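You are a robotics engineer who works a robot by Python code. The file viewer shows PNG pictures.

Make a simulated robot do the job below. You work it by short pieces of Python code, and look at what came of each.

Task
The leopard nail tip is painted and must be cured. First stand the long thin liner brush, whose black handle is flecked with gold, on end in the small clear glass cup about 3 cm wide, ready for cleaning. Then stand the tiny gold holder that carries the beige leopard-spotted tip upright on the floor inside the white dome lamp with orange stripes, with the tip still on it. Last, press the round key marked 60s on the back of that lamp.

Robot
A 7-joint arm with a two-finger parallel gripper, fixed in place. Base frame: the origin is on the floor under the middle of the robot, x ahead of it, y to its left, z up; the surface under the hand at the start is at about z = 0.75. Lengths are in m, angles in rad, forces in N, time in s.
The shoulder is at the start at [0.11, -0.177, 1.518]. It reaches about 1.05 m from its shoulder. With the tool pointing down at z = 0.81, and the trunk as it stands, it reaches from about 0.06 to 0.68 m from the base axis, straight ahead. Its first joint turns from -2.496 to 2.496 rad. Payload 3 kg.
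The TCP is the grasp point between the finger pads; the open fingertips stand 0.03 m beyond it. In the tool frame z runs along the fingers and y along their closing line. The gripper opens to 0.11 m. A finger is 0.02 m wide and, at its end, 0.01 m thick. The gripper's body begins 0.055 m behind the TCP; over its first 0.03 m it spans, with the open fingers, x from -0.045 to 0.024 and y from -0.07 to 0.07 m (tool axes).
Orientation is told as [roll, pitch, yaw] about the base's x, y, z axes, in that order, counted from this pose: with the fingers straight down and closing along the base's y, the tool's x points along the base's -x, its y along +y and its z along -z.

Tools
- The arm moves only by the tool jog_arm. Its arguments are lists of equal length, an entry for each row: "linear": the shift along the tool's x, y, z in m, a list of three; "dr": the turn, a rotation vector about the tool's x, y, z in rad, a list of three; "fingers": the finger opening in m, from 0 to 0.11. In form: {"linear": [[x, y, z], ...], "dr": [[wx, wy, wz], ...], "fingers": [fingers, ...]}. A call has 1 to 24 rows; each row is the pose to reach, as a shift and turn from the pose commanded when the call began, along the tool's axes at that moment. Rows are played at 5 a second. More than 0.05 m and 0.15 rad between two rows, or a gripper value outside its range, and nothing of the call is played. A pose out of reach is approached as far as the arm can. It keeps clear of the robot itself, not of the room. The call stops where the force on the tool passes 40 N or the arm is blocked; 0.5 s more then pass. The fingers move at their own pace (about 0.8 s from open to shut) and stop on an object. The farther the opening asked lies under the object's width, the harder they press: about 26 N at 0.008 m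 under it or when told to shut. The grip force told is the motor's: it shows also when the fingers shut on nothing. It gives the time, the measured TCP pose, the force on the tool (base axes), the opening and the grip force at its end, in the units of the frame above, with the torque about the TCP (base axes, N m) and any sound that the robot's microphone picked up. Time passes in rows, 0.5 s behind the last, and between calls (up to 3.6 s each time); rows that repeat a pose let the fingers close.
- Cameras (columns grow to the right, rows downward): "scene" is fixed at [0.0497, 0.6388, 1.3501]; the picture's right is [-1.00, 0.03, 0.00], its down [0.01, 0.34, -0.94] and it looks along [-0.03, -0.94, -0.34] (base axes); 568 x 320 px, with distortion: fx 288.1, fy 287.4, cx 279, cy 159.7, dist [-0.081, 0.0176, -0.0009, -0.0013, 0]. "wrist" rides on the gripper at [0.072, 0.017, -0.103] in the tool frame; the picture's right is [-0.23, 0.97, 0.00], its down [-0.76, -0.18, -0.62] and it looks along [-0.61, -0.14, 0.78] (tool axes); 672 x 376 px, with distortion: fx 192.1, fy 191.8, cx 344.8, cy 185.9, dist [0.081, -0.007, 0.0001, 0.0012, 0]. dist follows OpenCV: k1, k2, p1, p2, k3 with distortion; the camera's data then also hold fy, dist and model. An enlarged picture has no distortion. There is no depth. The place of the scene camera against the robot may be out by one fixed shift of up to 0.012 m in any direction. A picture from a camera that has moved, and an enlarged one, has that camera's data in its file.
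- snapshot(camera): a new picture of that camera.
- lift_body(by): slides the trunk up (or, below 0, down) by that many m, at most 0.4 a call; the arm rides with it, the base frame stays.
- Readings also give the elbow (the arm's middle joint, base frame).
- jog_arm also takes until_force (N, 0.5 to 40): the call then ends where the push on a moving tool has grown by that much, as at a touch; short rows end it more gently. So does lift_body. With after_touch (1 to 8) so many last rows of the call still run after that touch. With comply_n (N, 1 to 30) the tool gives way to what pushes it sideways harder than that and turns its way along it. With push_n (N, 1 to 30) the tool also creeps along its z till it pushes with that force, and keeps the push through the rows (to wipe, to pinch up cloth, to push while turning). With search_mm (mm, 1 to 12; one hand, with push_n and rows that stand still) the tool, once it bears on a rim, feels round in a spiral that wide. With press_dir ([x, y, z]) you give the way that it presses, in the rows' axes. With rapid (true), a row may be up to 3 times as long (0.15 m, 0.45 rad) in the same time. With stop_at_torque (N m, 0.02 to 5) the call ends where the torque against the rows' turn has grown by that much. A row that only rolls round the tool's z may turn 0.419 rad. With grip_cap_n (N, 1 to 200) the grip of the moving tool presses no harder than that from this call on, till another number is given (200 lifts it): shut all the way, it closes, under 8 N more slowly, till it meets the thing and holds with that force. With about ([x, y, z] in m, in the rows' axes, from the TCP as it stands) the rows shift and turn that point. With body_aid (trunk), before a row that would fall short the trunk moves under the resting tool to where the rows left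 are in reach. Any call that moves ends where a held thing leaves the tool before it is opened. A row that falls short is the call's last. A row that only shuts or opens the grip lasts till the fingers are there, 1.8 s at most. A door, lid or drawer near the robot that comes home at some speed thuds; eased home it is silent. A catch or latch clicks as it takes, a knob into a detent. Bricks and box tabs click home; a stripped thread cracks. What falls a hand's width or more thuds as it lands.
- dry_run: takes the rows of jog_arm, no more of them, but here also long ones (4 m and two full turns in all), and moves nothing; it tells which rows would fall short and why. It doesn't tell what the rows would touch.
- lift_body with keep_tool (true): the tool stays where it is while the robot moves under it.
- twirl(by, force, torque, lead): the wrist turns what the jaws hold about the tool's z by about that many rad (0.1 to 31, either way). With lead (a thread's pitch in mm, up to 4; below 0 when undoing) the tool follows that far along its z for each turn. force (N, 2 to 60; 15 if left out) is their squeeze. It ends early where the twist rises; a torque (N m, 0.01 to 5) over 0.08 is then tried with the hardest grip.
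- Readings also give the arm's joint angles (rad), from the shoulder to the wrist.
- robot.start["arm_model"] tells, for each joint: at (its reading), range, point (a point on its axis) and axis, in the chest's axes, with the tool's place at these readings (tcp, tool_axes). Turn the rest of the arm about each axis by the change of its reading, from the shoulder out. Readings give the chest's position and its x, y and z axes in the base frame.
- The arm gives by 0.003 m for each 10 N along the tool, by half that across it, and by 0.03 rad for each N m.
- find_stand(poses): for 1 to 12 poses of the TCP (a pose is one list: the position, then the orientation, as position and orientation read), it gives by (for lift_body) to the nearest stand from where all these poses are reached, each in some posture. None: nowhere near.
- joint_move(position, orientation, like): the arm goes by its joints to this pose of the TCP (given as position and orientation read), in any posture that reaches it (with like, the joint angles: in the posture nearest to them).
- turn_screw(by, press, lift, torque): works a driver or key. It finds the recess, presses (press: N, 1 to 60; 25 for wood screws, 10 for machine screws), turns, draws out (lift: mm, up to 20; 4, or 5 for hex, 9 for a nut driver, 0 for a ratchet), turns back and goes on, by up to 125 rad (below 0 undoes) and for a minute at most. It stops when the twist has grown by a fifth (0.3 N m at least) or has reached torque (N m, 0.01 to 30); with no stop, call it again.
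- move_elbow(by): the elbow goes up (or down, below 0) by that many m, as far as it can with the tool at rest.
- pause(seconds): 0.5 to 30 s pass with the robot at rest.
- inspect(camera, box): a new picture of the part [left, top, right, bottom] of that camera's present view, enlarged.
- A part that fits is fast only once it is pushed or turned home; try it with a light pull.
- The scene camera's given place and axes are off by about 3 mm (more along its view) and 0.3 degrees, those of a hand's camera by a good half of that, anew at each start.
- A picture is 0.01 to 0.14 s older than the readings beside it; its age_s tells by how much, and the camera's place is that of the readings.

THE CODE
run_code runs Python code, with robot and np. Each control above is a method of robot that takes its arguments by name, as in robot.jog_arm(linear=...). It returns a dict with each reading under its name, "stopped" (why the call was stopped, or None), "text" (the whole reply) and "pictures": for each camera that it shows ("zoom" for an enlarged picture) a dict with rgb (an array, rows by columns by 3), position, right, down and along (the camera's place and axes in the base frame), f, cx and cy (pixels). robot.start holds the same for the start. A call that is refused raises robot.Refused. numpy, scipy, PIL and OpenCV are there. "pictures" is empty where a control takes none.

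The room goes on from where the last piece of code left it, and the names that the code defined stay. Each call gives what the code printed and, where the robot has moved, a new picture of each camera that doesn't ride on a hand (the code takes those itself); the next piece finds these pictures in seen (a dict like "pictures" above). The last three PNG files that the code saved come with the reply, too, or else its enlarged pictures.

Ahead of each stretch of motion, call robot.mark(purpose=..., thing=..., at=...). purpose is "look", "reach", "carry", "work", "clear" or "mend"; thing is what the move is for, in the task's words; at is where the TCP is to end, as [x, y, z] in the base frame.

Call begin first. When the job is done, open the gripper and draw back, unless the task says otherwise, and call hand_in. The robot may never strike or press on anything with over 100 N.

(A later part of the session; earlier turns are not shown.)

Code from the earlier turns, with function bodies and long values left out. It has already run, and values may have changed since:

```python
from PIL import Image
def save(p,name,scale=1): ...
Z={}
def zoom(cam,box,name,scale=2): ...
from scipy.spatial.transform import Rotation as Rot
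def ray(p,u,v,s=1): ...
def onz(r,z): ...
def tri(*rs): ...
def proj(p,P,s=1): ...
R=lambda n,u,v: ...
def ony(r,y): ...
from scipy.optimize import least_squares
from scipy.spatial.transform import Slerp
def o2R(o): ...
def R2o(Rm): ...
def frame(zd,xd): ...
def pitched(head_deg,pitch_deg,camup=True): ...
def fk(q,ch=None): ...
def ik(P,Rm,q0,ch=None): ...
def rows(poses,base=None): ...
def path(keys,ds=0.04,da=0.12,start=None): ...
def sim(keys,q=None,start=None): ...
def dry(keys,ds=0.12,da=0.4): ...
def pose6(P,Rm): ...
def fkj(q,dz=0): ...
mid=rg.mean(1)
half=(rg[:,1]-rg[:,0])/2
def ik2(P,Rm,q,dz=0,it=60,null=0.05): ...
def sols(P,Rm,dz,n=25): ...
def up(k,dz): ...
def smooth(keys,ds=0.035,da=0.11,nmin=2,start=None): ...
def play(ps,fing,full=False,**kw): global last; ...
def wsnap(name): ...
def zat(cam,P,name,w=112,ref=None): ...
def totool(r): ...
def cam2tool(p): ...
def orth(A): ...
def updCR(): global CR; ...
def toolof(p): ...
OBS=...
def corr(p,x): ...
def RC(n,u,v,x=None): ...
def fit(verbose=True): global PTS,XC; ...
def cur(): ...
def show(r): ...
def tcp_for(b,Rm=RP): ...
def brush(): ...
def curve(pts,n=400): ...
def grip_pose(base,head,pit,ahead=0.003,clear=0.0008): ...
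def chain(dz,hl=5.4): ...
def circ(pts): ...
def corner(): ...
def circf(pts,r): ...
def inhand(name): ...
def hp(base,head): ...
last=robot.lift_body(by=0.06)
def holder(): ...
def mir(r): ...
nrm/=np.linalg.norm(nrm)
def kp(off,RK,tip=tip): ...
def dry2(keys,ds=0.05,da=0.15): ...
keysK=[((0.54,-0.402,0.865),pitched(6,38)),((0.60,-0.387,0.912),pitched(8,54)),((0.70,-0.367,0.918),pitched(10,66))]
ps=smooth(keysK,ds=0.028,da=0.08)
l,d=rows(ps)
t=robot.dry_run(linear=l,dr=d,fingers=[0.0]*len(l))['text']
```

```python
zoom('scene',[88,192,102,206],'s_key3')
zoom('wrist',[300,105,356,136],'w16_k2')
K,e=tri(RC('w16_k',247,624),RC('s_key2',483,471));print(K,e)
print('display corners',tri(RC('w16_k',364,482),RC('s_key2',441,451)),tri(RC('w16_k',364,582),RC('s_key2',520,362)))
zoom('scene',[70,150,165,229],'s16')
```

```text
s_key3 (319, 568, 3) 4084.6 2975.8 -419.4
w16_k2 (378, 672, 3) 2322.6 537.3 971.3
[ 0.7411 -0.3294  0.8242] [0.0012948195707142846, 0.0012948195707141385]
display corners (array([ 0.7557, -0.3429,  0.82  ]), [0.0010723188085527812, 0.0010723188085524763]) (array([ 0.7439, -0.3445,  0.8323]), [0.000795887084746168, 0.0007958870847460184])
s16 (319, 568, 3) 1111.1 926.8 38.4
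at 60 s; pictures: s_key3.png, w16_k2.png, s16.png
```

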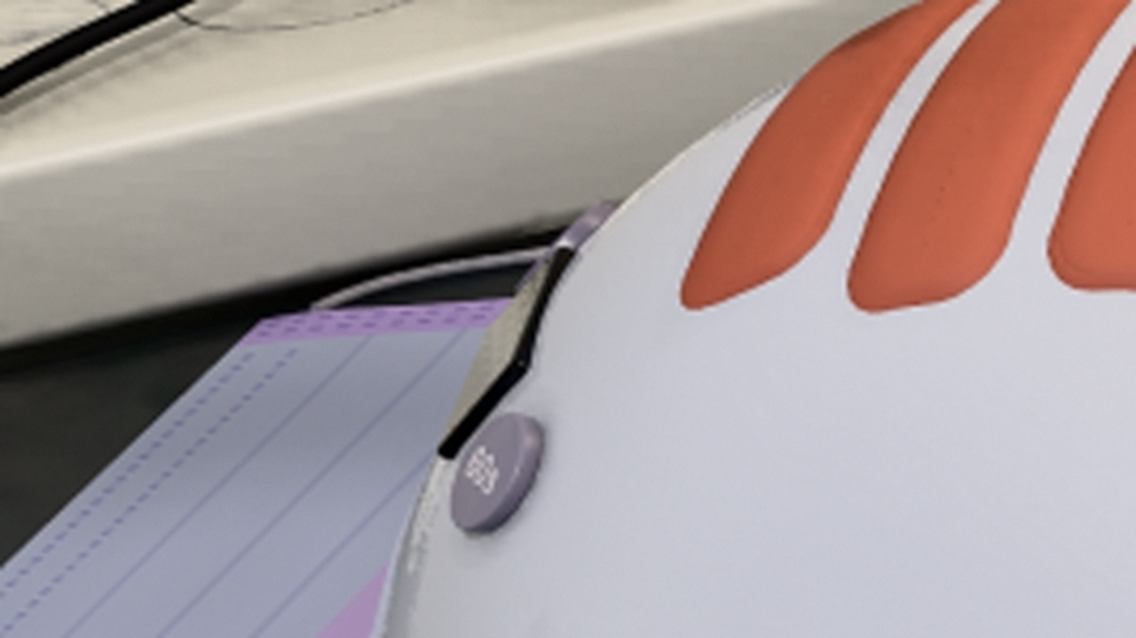

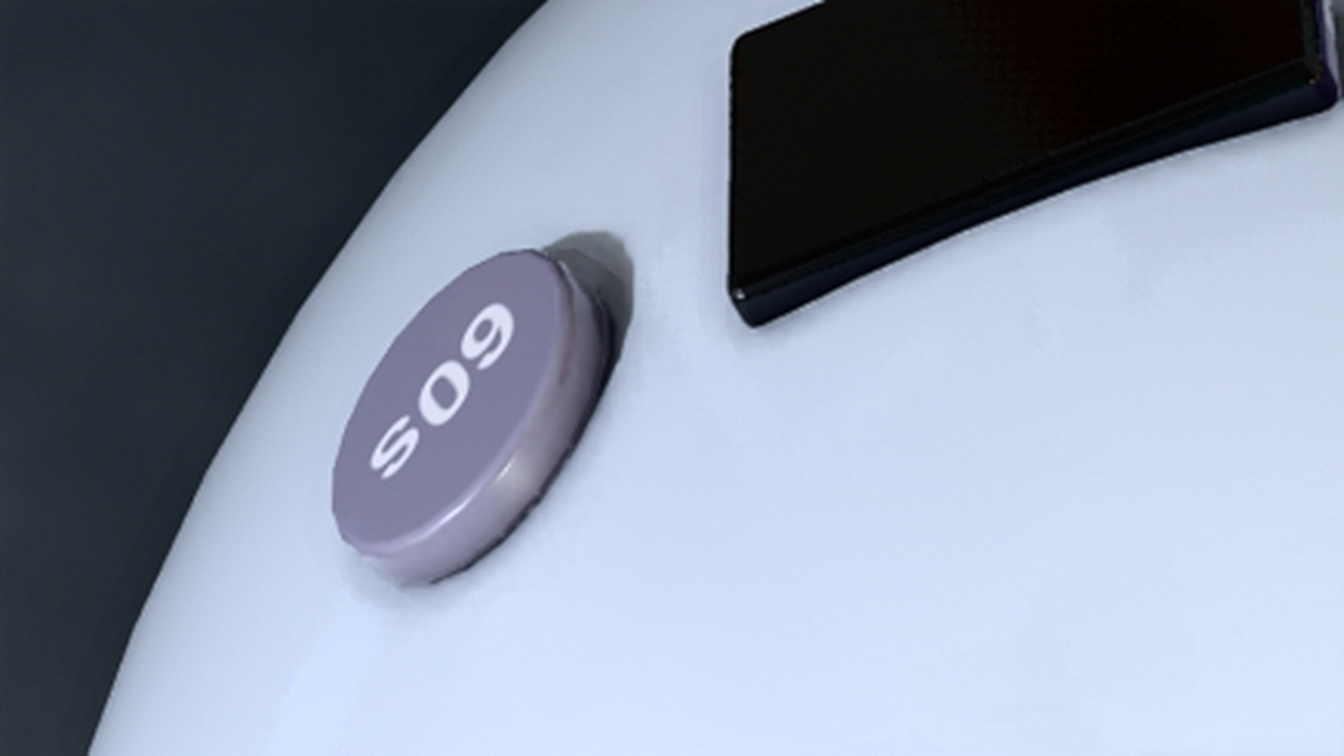

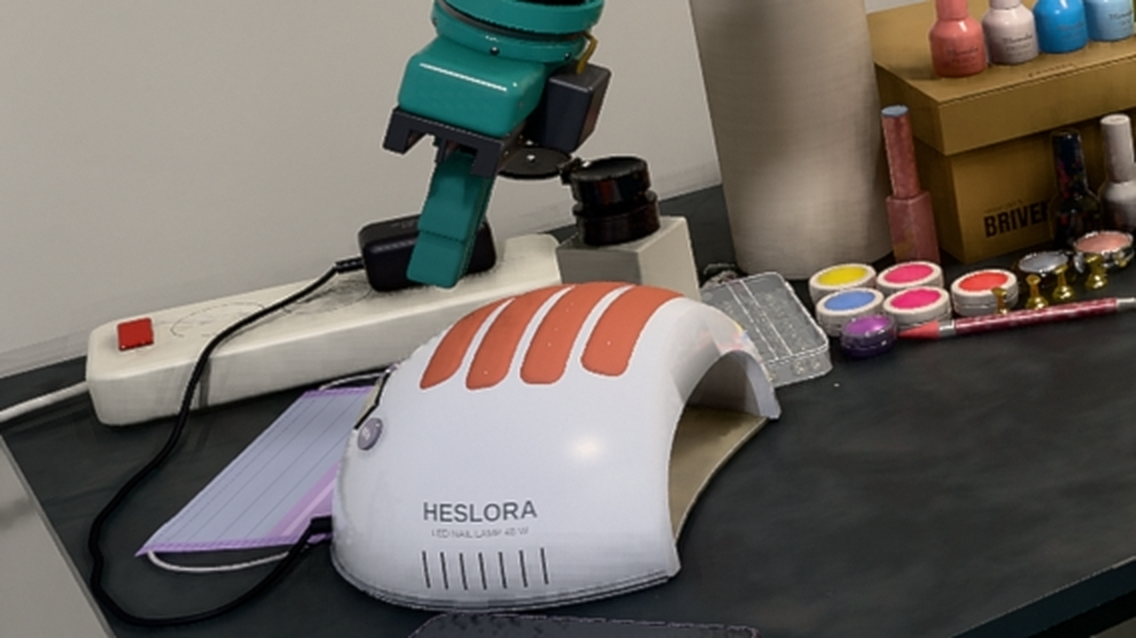

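```python
OBS['key']=[('w16_k2',444,393),('s_key2',483,471)]
OBS['d1']=[('w16_k2',735,42),('s_key2',441,451)]
OBS['d2']=[('w16_k2',738,292),('s_key2',520,362)]
OBS['lampfar'].append(('w13_l',1161,432));OBS['floorfar'].append(('w13_l',1145,400));OBS['speck'].append(('w13_l',1023,551))
OBS['dot']=[('w10_h',607,369),('w9_h',629,317),('w_tip',731,262)]
OBS['wipe2']=[('w9_h',1030,77),('s_tip',792,342)]
XOLD=XC.copy();fit()
K=PTS['key']
face=[(527,251),(500,262),(440,296),(390,350),(350,415),(333,480),(340,530),(372,553),(420,537),(470,492),(520,425),(552,360),(562,300),(552,265)]
face_s=[(451,500),(458,465),(480,432),(505,414),(526,425),(528,455),(512,495),(488,523),(465,527)]
def nv(a): return np.array([np.cos(a[1])*np.cos(a[0]),np.cos(a[1])*np.sin(a[0]),np.sin(a[1])])
def f(x):
    n=nv(x[:2]);out=[]
    for nm,ps_,c in (('w16_k2',face,x[3:5]),('s_key2',face_s,x[5:7])):
        e1=np.cross(n,[0,0,1]);e1/=np.linalg.norm(e1);e2=np.cross(n,e1)
        for uv in ps_:
            o,d=RC(nm,*uv);X=o+d*((K-o)@n)/(d@n);out.append((np.linalg.norm(X-K-c[0]*e1-c[1]*e2)-x[2])*1000*(1 if nm[0]=='w' else 0.5))
    return out
s=least_squares(f,[0.6,0.8,0.008,0,0,0,0],x_scale=[1,1,.01,.01,.01,.01,.01]);KN=nv(s.x[:2]);print(K,KN,np.degrees(s.x[:2]),s.x[2:],np.round(s.fun,2))
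```

```text
cost 22.442684979581568 204 x [ 0.0006 -0.0002  0.0006 -0.0009  0.003  -0.0005 -0.0031  0.0035 -0.0019
 -0.0001  0.0001  0.0004 -0.0009  0.0009]
tip [ 0.3687 -0.5423  0.7527] [0.3 0.3 0.3 0.2]
root [ 0.3684 -0.5301  0.7528] [0.2 0.2 0.2]
step [ 0.368  -0.5107  0.7528] [0.2 0.3 0.2]
ferr [ 0.3673 -0.4933  0.7527] [0.4 0.2]
butt [ 0.364  -0.3684  0.753 ] [0.3 0.4 0.8]
crate [ 0.2814 -0.9257  0.749 ] [0.7 0.5 0.3]
speck [ 0.6019 -0.4509  0.7492] [0.6 0.1 1.  0.4]
speck2 [ 0.4331 -0.4234  0.7493] [0.6 0.4 0.3]
rim [ 0.2192 -0.8721  0.7808] [0. 0.]
rimv1 [ 0.2316 -0.8813  0.7783] [0. 0.]
rimv2 [ 0.2342 -0.8705  0.7781] [0.2 0.1]
spray [ 0.1647 -0.9096  0.8673] [0.  0.4]
lampfar [ 0.6169 -0.4715  0.7526] [0.6 0.1 0.8 0.3]
floorfar [ 0.6215 -0.4696  0.754 ] [0.2 0.2 0.3 0.1]
wipe [ 0.3149 -0.6694  0.7494] [0.1 0.6]
pink [ 0.2941 -0.7821  0.7502] [0.1 0.8]
key [ 0.7404 -0.3301  0.8229] [0.1 0.8]
d1 [ 0.7552 -0.3435  0.8187] [0.  0.4]
d2 [ 0.7435 -0.3451  0.8309] [0.  0.1]
dot [ 0.3076 -0.5933  0.7775] [0.3 0.1 1. ]
wipe2 [ 0.2718 -0.6352  0.7479] [0.2 1.6]
[ 0.7404 -0.3301  0.8229] [0.5218 0.6044 0.602 ] [49.193  37.0154] [ 0.0078 -0.0003 -0.0007 -0.      0.0001] [-0.03 -0.52 -0.3   0.01  0.34  0.06 -0.2  -0.16 -0.13 -0.23 -0.07  0.19
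  0.16  0.08  0.25  0.48  0.11 -0.03  0.08  0.37  0.3   0.14 -0.11]
at 60 s; pictures: none, as the robot has not moved
```

```python
K=np.array([0.7407,-0.3298,0.8235])
for hd,pit in [(49,80),(49,76),(49,72),(40,78),(40,74),(30,78)]:
    RK=pitched(hd,pit)
    k=[kp(KN*0.012+[0,0,0.035],RK,K),kp(KN*0.009+[0,0,0.003],RK,K),kp(-KN*0.005,RK,K)]
    print(hd,pit,dry2(k,0.02,0.08))
```

```text
49 80 (12, 'every row is in reach')
49 76 (12, 'every row is in reach')
49 72 (12, 'every row is in reach')
40 78 (11, 'every row is in reach')
40 74 (10, 'every row is in reach')
30 78 (9, 'every row is in reach')
at 60 s; pictures: scene
```

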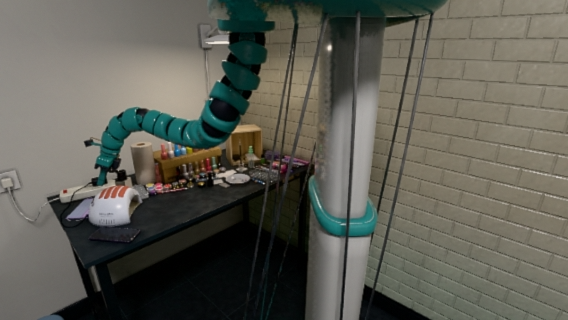

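```python
RK=pitched(49,78)
PD=np.array([np.cos(np.radians(49))*np.cos(np.radians(47)),np.sin(np.radians(49))*np.cos(np.radians(47)),np.sin(np.radians(47))])
Rmid=Slerp([0,1],Rot.from_matrix([cur()[1],RK]))(0.75).as_matrix()
ps=smooth([kp(KN*0.008+[0,0,0.047],Rmid,K),kp(PD*0.0075,RK,K)],ds=0.012,da=0.08);print(len(ps),[np.round(p+r@np.array([-0.01,0,0.03]),3) for p,r in ps])
l,d=rows(ps);t=robot.dry_run(linear=l,dr=d,fingers=[0.0]*len(l))['text'];print(t)
robot.mark(purpose='reach',thing='60s key of the lamp',at=list(map(float,ps[-1][0])))
if 'every row' in t:
    play(ps,0.0);c=corner();print('off key',c-K,(c-K)@KN)
    zoom('scene',[80,186,112,212],'s17');zat('wrist',K,'w17',w=170)
```

```text
12 [array([ 0.709, -0.359,  0.886]), array([ 0.716, -0.352,  0.886]), array([ 0.724, -0.344,  0.885]), array([ 0.732, -0.337,  0.884]), array([ 0.738, -0.331,  0.882]), array([ 0.743, -0.327,  0.879]), array([ 0.745, -0.325,  0.876]), array([ 0.745, -0.325,  0.872]), array([ 0.745, -0.325,  0.862]), array([ 0.744, -0.326,  0.85 ]), array([ 0.744, -0.326,  0.839]), array([ 0.744, -0.326,  0.829])]
every row is in reach
t 64.1 P [ 0.7483 -0.3244  0.8605] read [0.7479, -0.3237, 0.8603] z [ 0.1369  0.152  -0.9788] y [ 0.7504 -0.6609  0.0023] F [-0.6, 0.6, 0.3] gap 0.0 9.7 stop None
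   q [-0.098, 0.367, 0.262, 0.082, -2.716, 0.471, -1.274] el [0.5183, -0.285, 1.1538] trunk [-0.785, 0.105]
corner [ 0.7459 -0.3272  0.8291] pitch 78.19347406425094 head 47.99686887424403
off key [0.0052 0.0026 0.0056] 0.007608956927652324
s17 (319, 568, 3) 3348.0 2479.4 -316.1
w17 (378, 672, 3) 767.3 331.8 261.2
at 64 s; pictures: scene, s17.png, w17.png
```

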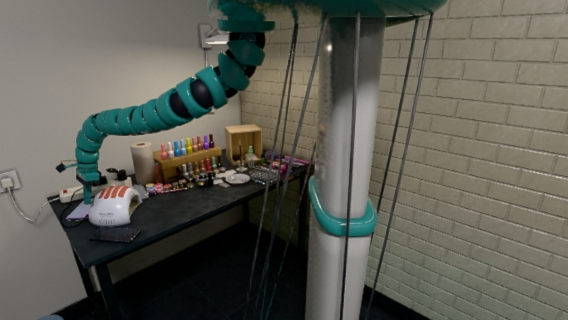

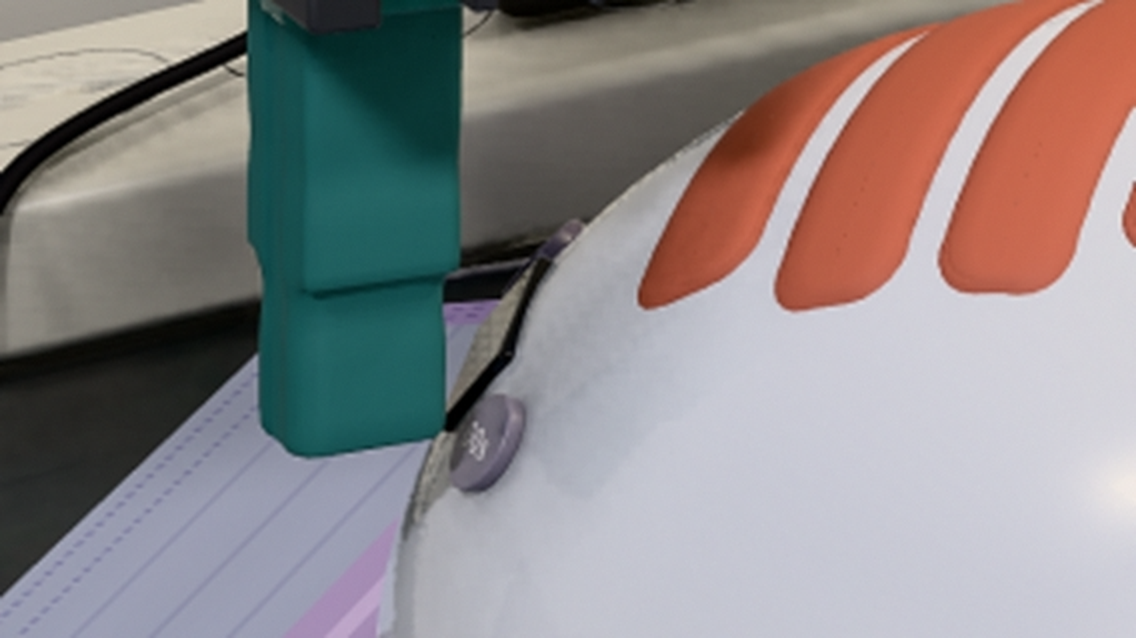

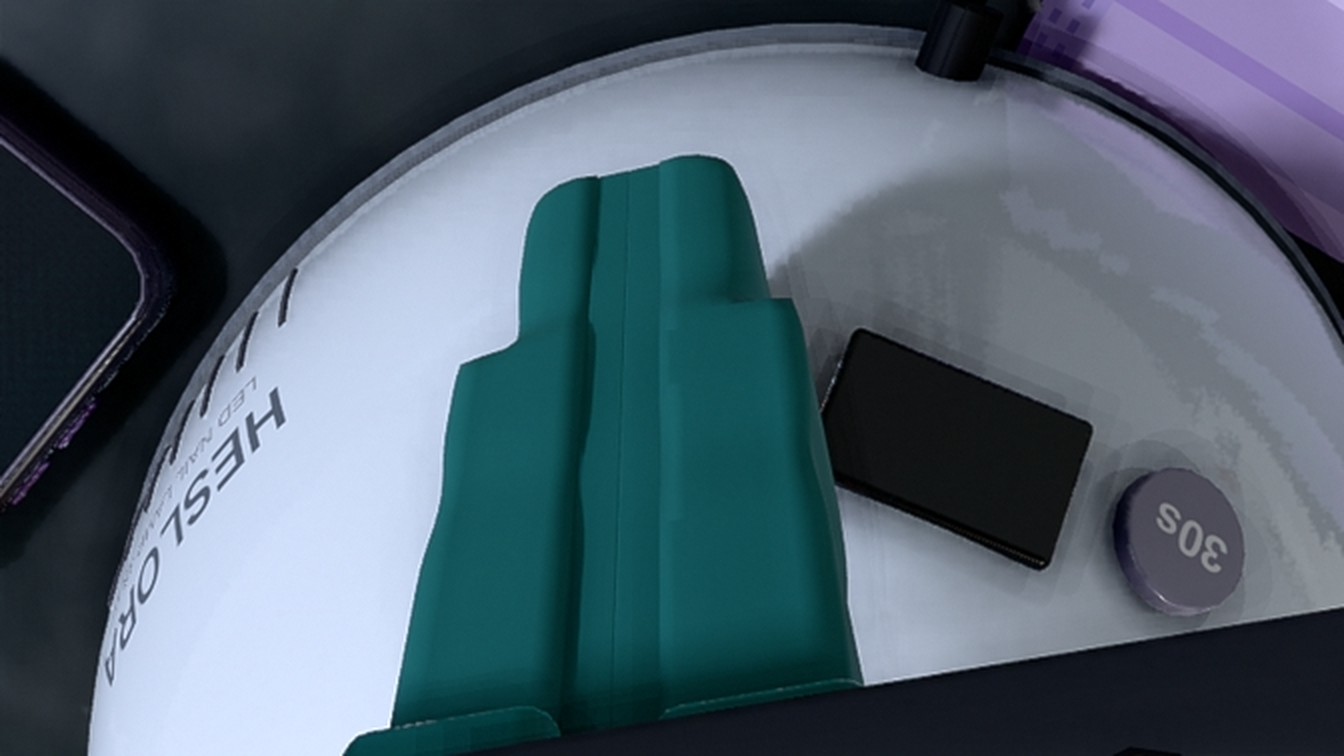

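```python
print('display corner',tri(RC('w17',860,331),RC('w16_k2',735,42)),PTS['d1'])
P,Rm=cur()
print([proj(corr(Z['s17'],XC),P+Rm@np.array(p),2) for p in [(-0.01,-0.009,0.03),(0.01,-0.009,0.03),(-0.01,0,0.03)]],proj(corr(Z['s17'],XC),K,2))
side=np.array([np.sin(np.radians(49)),-np.cos(np.radians(49)),0])
KT=K-side*0.0008
c=corner()
pts=[c+(KT+PD*0.003-c)*k/3 for k in (1,2,3)]+[KT+PD*(0.003-0.0006*k) for k in range(1,15)]
ps=[kp(np.zeros(3),Rm,p) for p in pts]
l,d=rows(ps);t=robot.dry_run(linear=l,dr=d,fingers=[0.0]*len(l))['text'];print(t)
robot.mark(purpose='work',thing='60s key of the lamp',at=list(map(float,kp(-KN*0.002,Rm,KT)[0])))
play(ps,0.0,until_force=3.5,full=True);c=corner();print('off key',c-K,(c-K)@KN,'Fn',np.array(last['contact_force'])@KN)
zoom('scene',[80,186,112,212],'s18');zat('wrist',K,'w18',w=170)
```

```text
display corner (array([ 0.7556, -0.3436,  0.8177]), [0.0004226925162488113, 0.00042269251624882007]) [ 0.7552 -0.3435  0.8187]
[array([449.1993, 433.7177]), array([302.168, 457.674]), array([428.5015, 416.0196])] [479.2534 438.6156]
corner [ 0.7459 -0.3272  0.8291] pitch 78.19347406425094 head 47.99686887424403
every row is in reach
time_s: 67.4
position: [0.7392, -0.3259, 0.8529]
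orientation: [0.003, 0.206, -2.292]
contact_force: [0.5, 0.6, 0.8]
moment: [0.02, -0.04, -0.01]
finger_gap: 0.0
gripper_force: 9.5
joint angles: [-0.105, 0.347, 0.274, 0.101, -2.681, 0.482, -1.264]
elbow: [0.505, -0.2867, 1.1411]
joints allow a turn about the tool's z of: [4.363, -1.745]
trunk travel left (down, up): [-0.785, 0.105]
chest position: [0.003, -0.0024, 1.3922]
chest axes: [[1.0, -0.0001, -0.0022], [0.0001, 1.0, 0.0017], [0.0022, -0.0017, 1.0]]
heard: click
stopped in row 14: the force on the tool changed by as much as was asked; the commanded pose now lies on the row's line, as far along as the tool got
t 67.4 P [ 0.7397 -0.3278  0.8541] read [0.7392, -0.3259, 0.8529] z [ 0.1369  0.151  -0.979 ] y [ 0.7504 -0.661   0.0029] F [0.5, 0.6, 0.8] gap 0.0 9.5 stop stopped in row 14: the force on the tool changed by as much as was asked; the commanded pose now lies on the row's line, as far along as the tool got
   q [-0.105, 0.347, 0.274, 0.101, -2.681, 0.482, -1.264] el [0.505, -0.2867, 1.1411] trunk [-0.785, 0.105]
corner [ 0.7374 -0.3306  0.8227] pitch 78.23947249434164 head 47.81861839906171
off key [-0.0033 -0.0008 -0.0008] -0.0026892164408442217 Fn 1.105156491268888
s18 (319, 568, 3) 3348.0 2479.4 -316.1
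w18 (378, 672, 3) 769.1 320.3 288.9
at 67 s; pictures: scene, s18.png, w18.png
```

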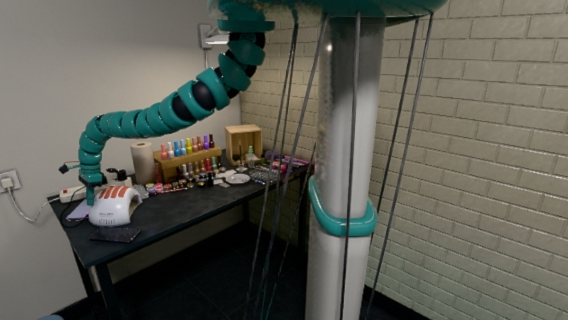

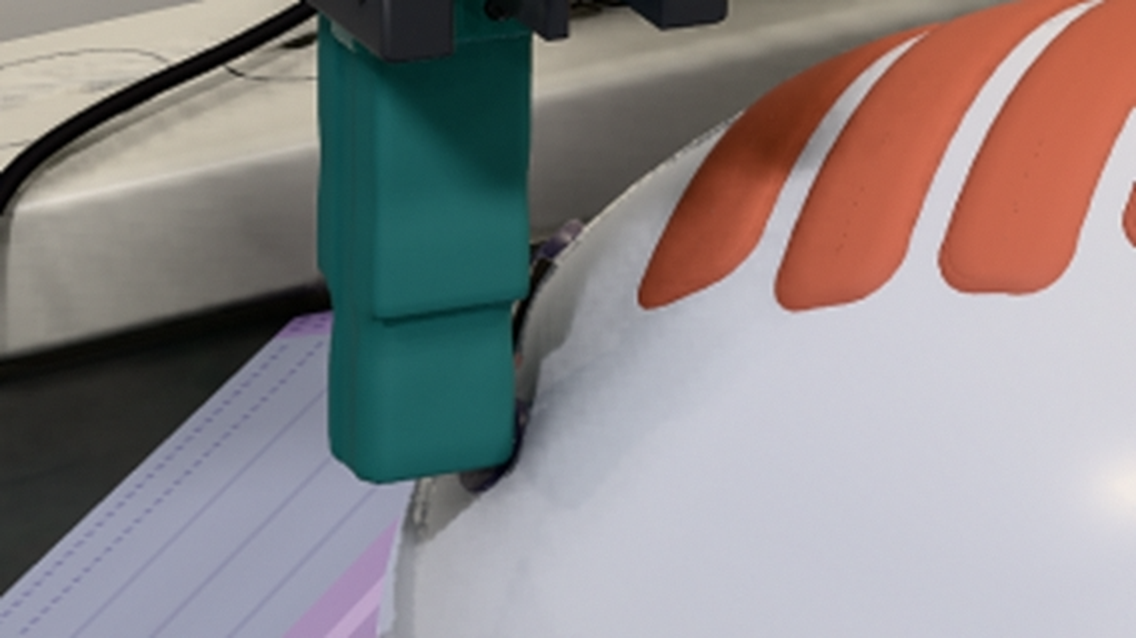

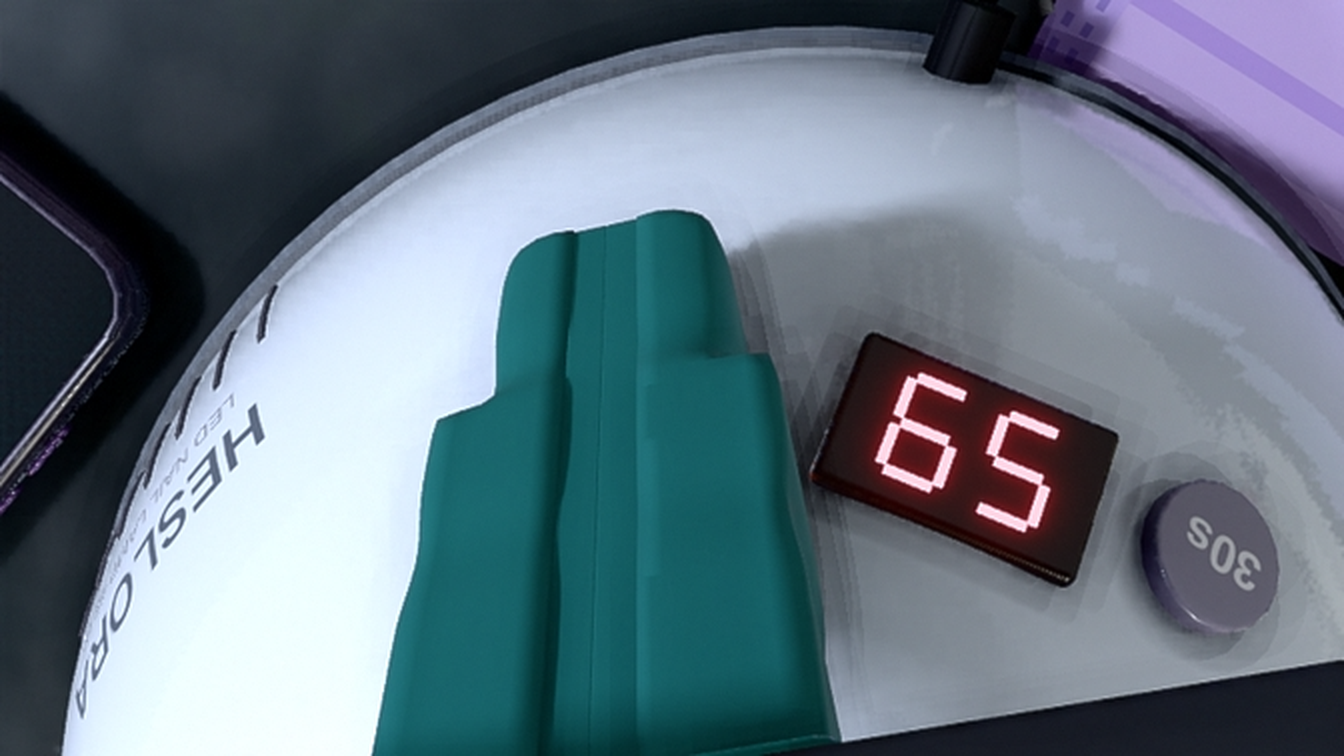

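```python
P,Rm=cur()
end=(np.array([0.69,-0.345,0.98]),pitched(42,72))
ps=[(P+PD*0.004,Rm),(P+PD*0.009+[0,0,0.004],Rm)]
ps+=smooth([(P+PD*0.008+[0,0,0.055],Rm),end],ds=0.025,start=ps[-1])
l,d=rows(ps);t=robot.dry_run(linear=l,dr=d,fingers=[0.0]*len(l))['text'];print(len(ps),t)
robot.mark(purpose='clear',thing='60s key of the lamp',at=list(map(float,end[0])))
fg=[0,0,0,0,0]+list(np.linspace(0.03,0.11,len(ps)-5))
if 'every row' in t:
    play(ps,fg,full=True)
    wsnap('w19')
    zoom('scene',[70,175,165,229],'s19_lamp');zoom('scene',[185,130,290,200],'s19_mid')
```

```text
9 every row is in reach
time_s: 69.7
position: [0.6907, -0.3449, 0.9788]
orientation: [-0.004, 0.314, -2.403]
contact_force: [-0.3, 0.1, 0.7]
moment: [0.01, 0.0, 0.03]
finger_gap: 0.1098
gripper_force: 0.1
joint angles: [-0.143, 0.244, 0.506, 0.291, -2.082, 0.62, -0.881]
elbow: [0.4222, -0.3556, 1.1625]
joints allow a turn about the tool's z of: [3.84, -2.094]
trunk travel left (down, up): [-0.785, 0.105]
chest position: [0.0032, -0.0026, 1.3907]
chest axes: [[1.0, 0.0001, -0.002], [-0.0001, 1.0, 0.002], [0.002, -0.002, 1.0]]
t 69.7 P [ 0.6906 -0.3449  0.9799] read [0.6907, -0.3449, 0.9788] z [ 0.2269  0.209  -0.9512] y [ 0.6744 -0.7383 -0.0013] F [-0.3, 0.1, 0.7] gap 0.1098 0.1 stop None
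   q [-0.143, 0.244, 0.506, 0.291, -2.082, 0.62, -0.881] el [0.4222, -0.3556, 1.1625] trunk [-0.785, 0.105]
s19_lamp (319, 568, 3) 1591.6 1205.1 -84.5
s19_mid (319, 568, 3) 1299.1 472.9 135.1
at 70 s; pictures: scene, w19.png, s19_lamp.png, s19_mid.png
```

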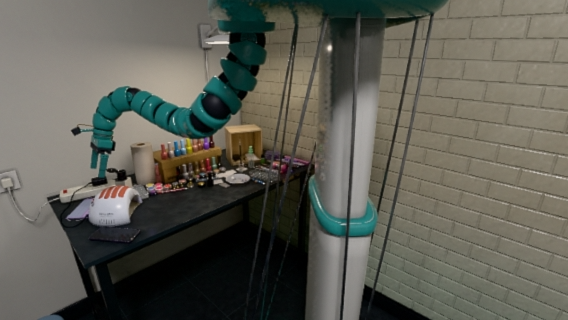

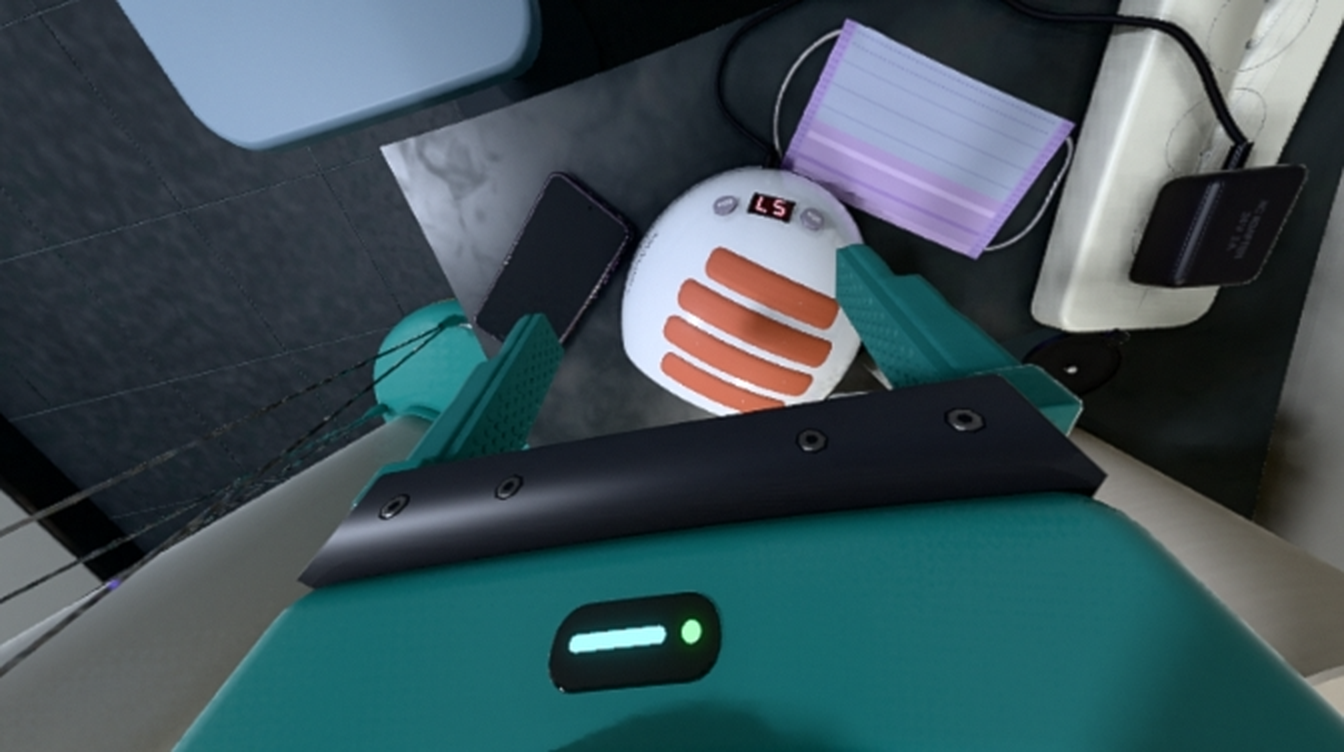

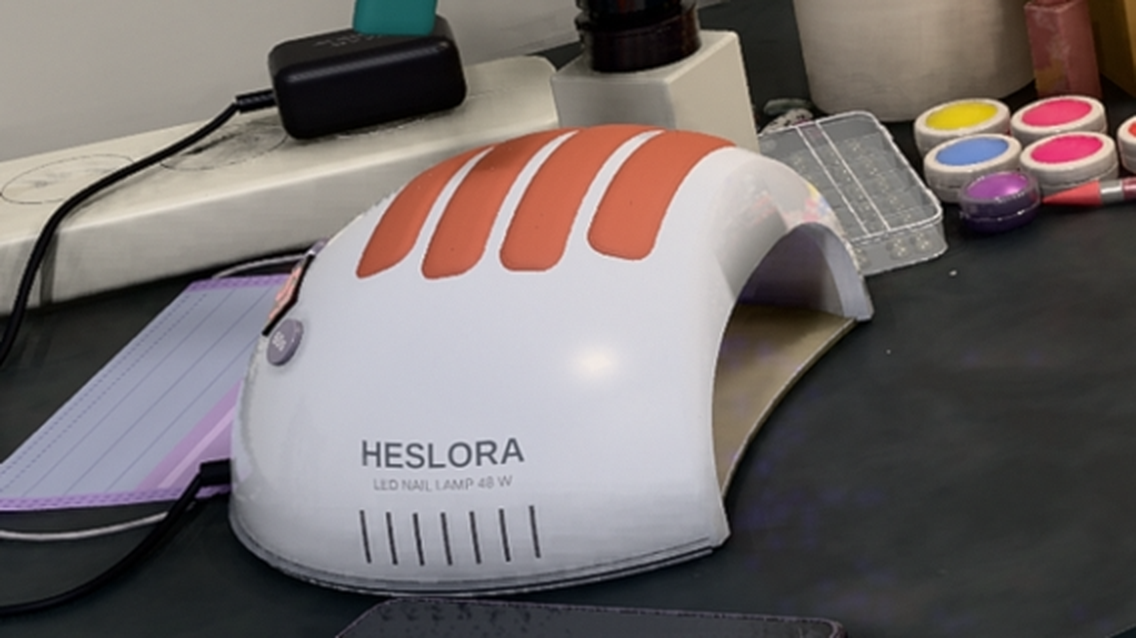

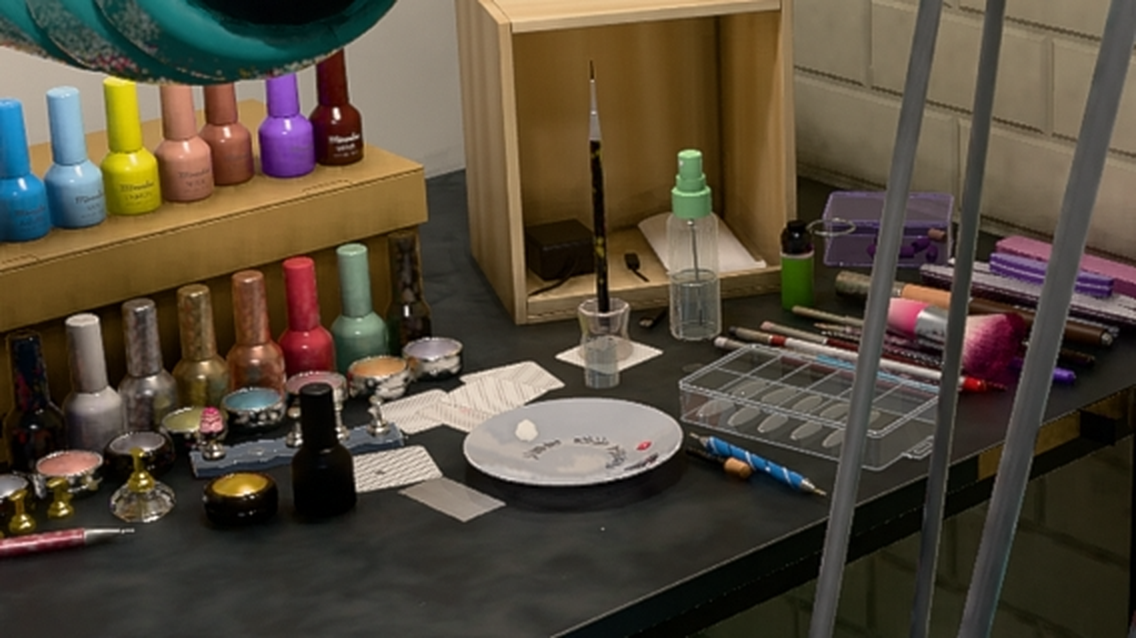

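```python
a=ony(RC('s19_mid',591,61),-0.8717);b=ony(RC('s13_cup',580,124),-0.8717);print('brush tip now',a,'earlier',b,'butt 0.2186; sideways tilt deg',np.degrees((a[0]-0.2186)/0.174))
for nm,box in (('s_mid',[185,150,280,204]),('s_br',[165,170,260,224])):
    z=robot.inspect(camera='scene',box=box)['pictures']['zoom']
    A=np.asarray(Z[nm]['rgb']);B=np.asarray(z['rgb'])
    Image.fromarray(np.hstack([A,B]).astype(np.uint8)).save('cmp_'+nm+'.png')
```

```text
brush tip now [ 0.2199 -0.8717  0.9382] earlier [ 0.2194 -0.8717  0.9385] butt 0.2186; sideways tilt deg 0.4233313704091032
at 70 s; pictures: cmp_s_mid.png, cmp_s_br.png
```

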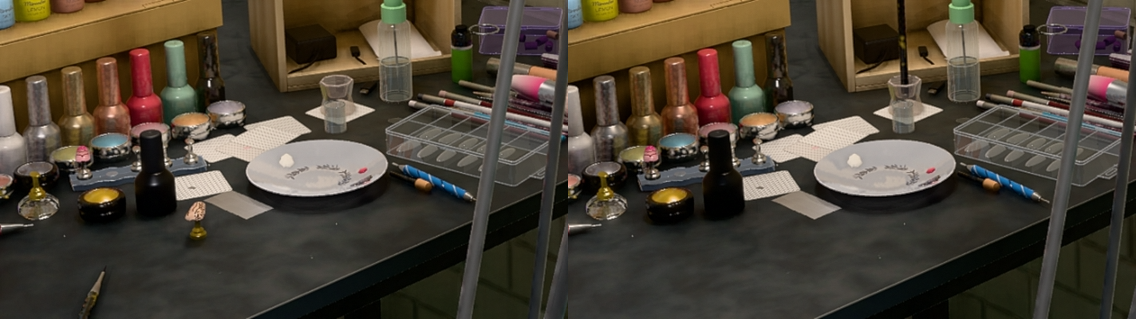

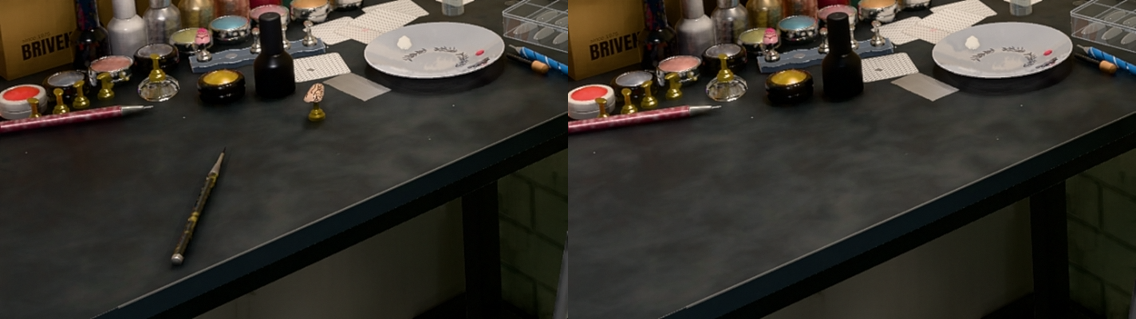

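Request:
hand_in()

```text
Handed in.
```

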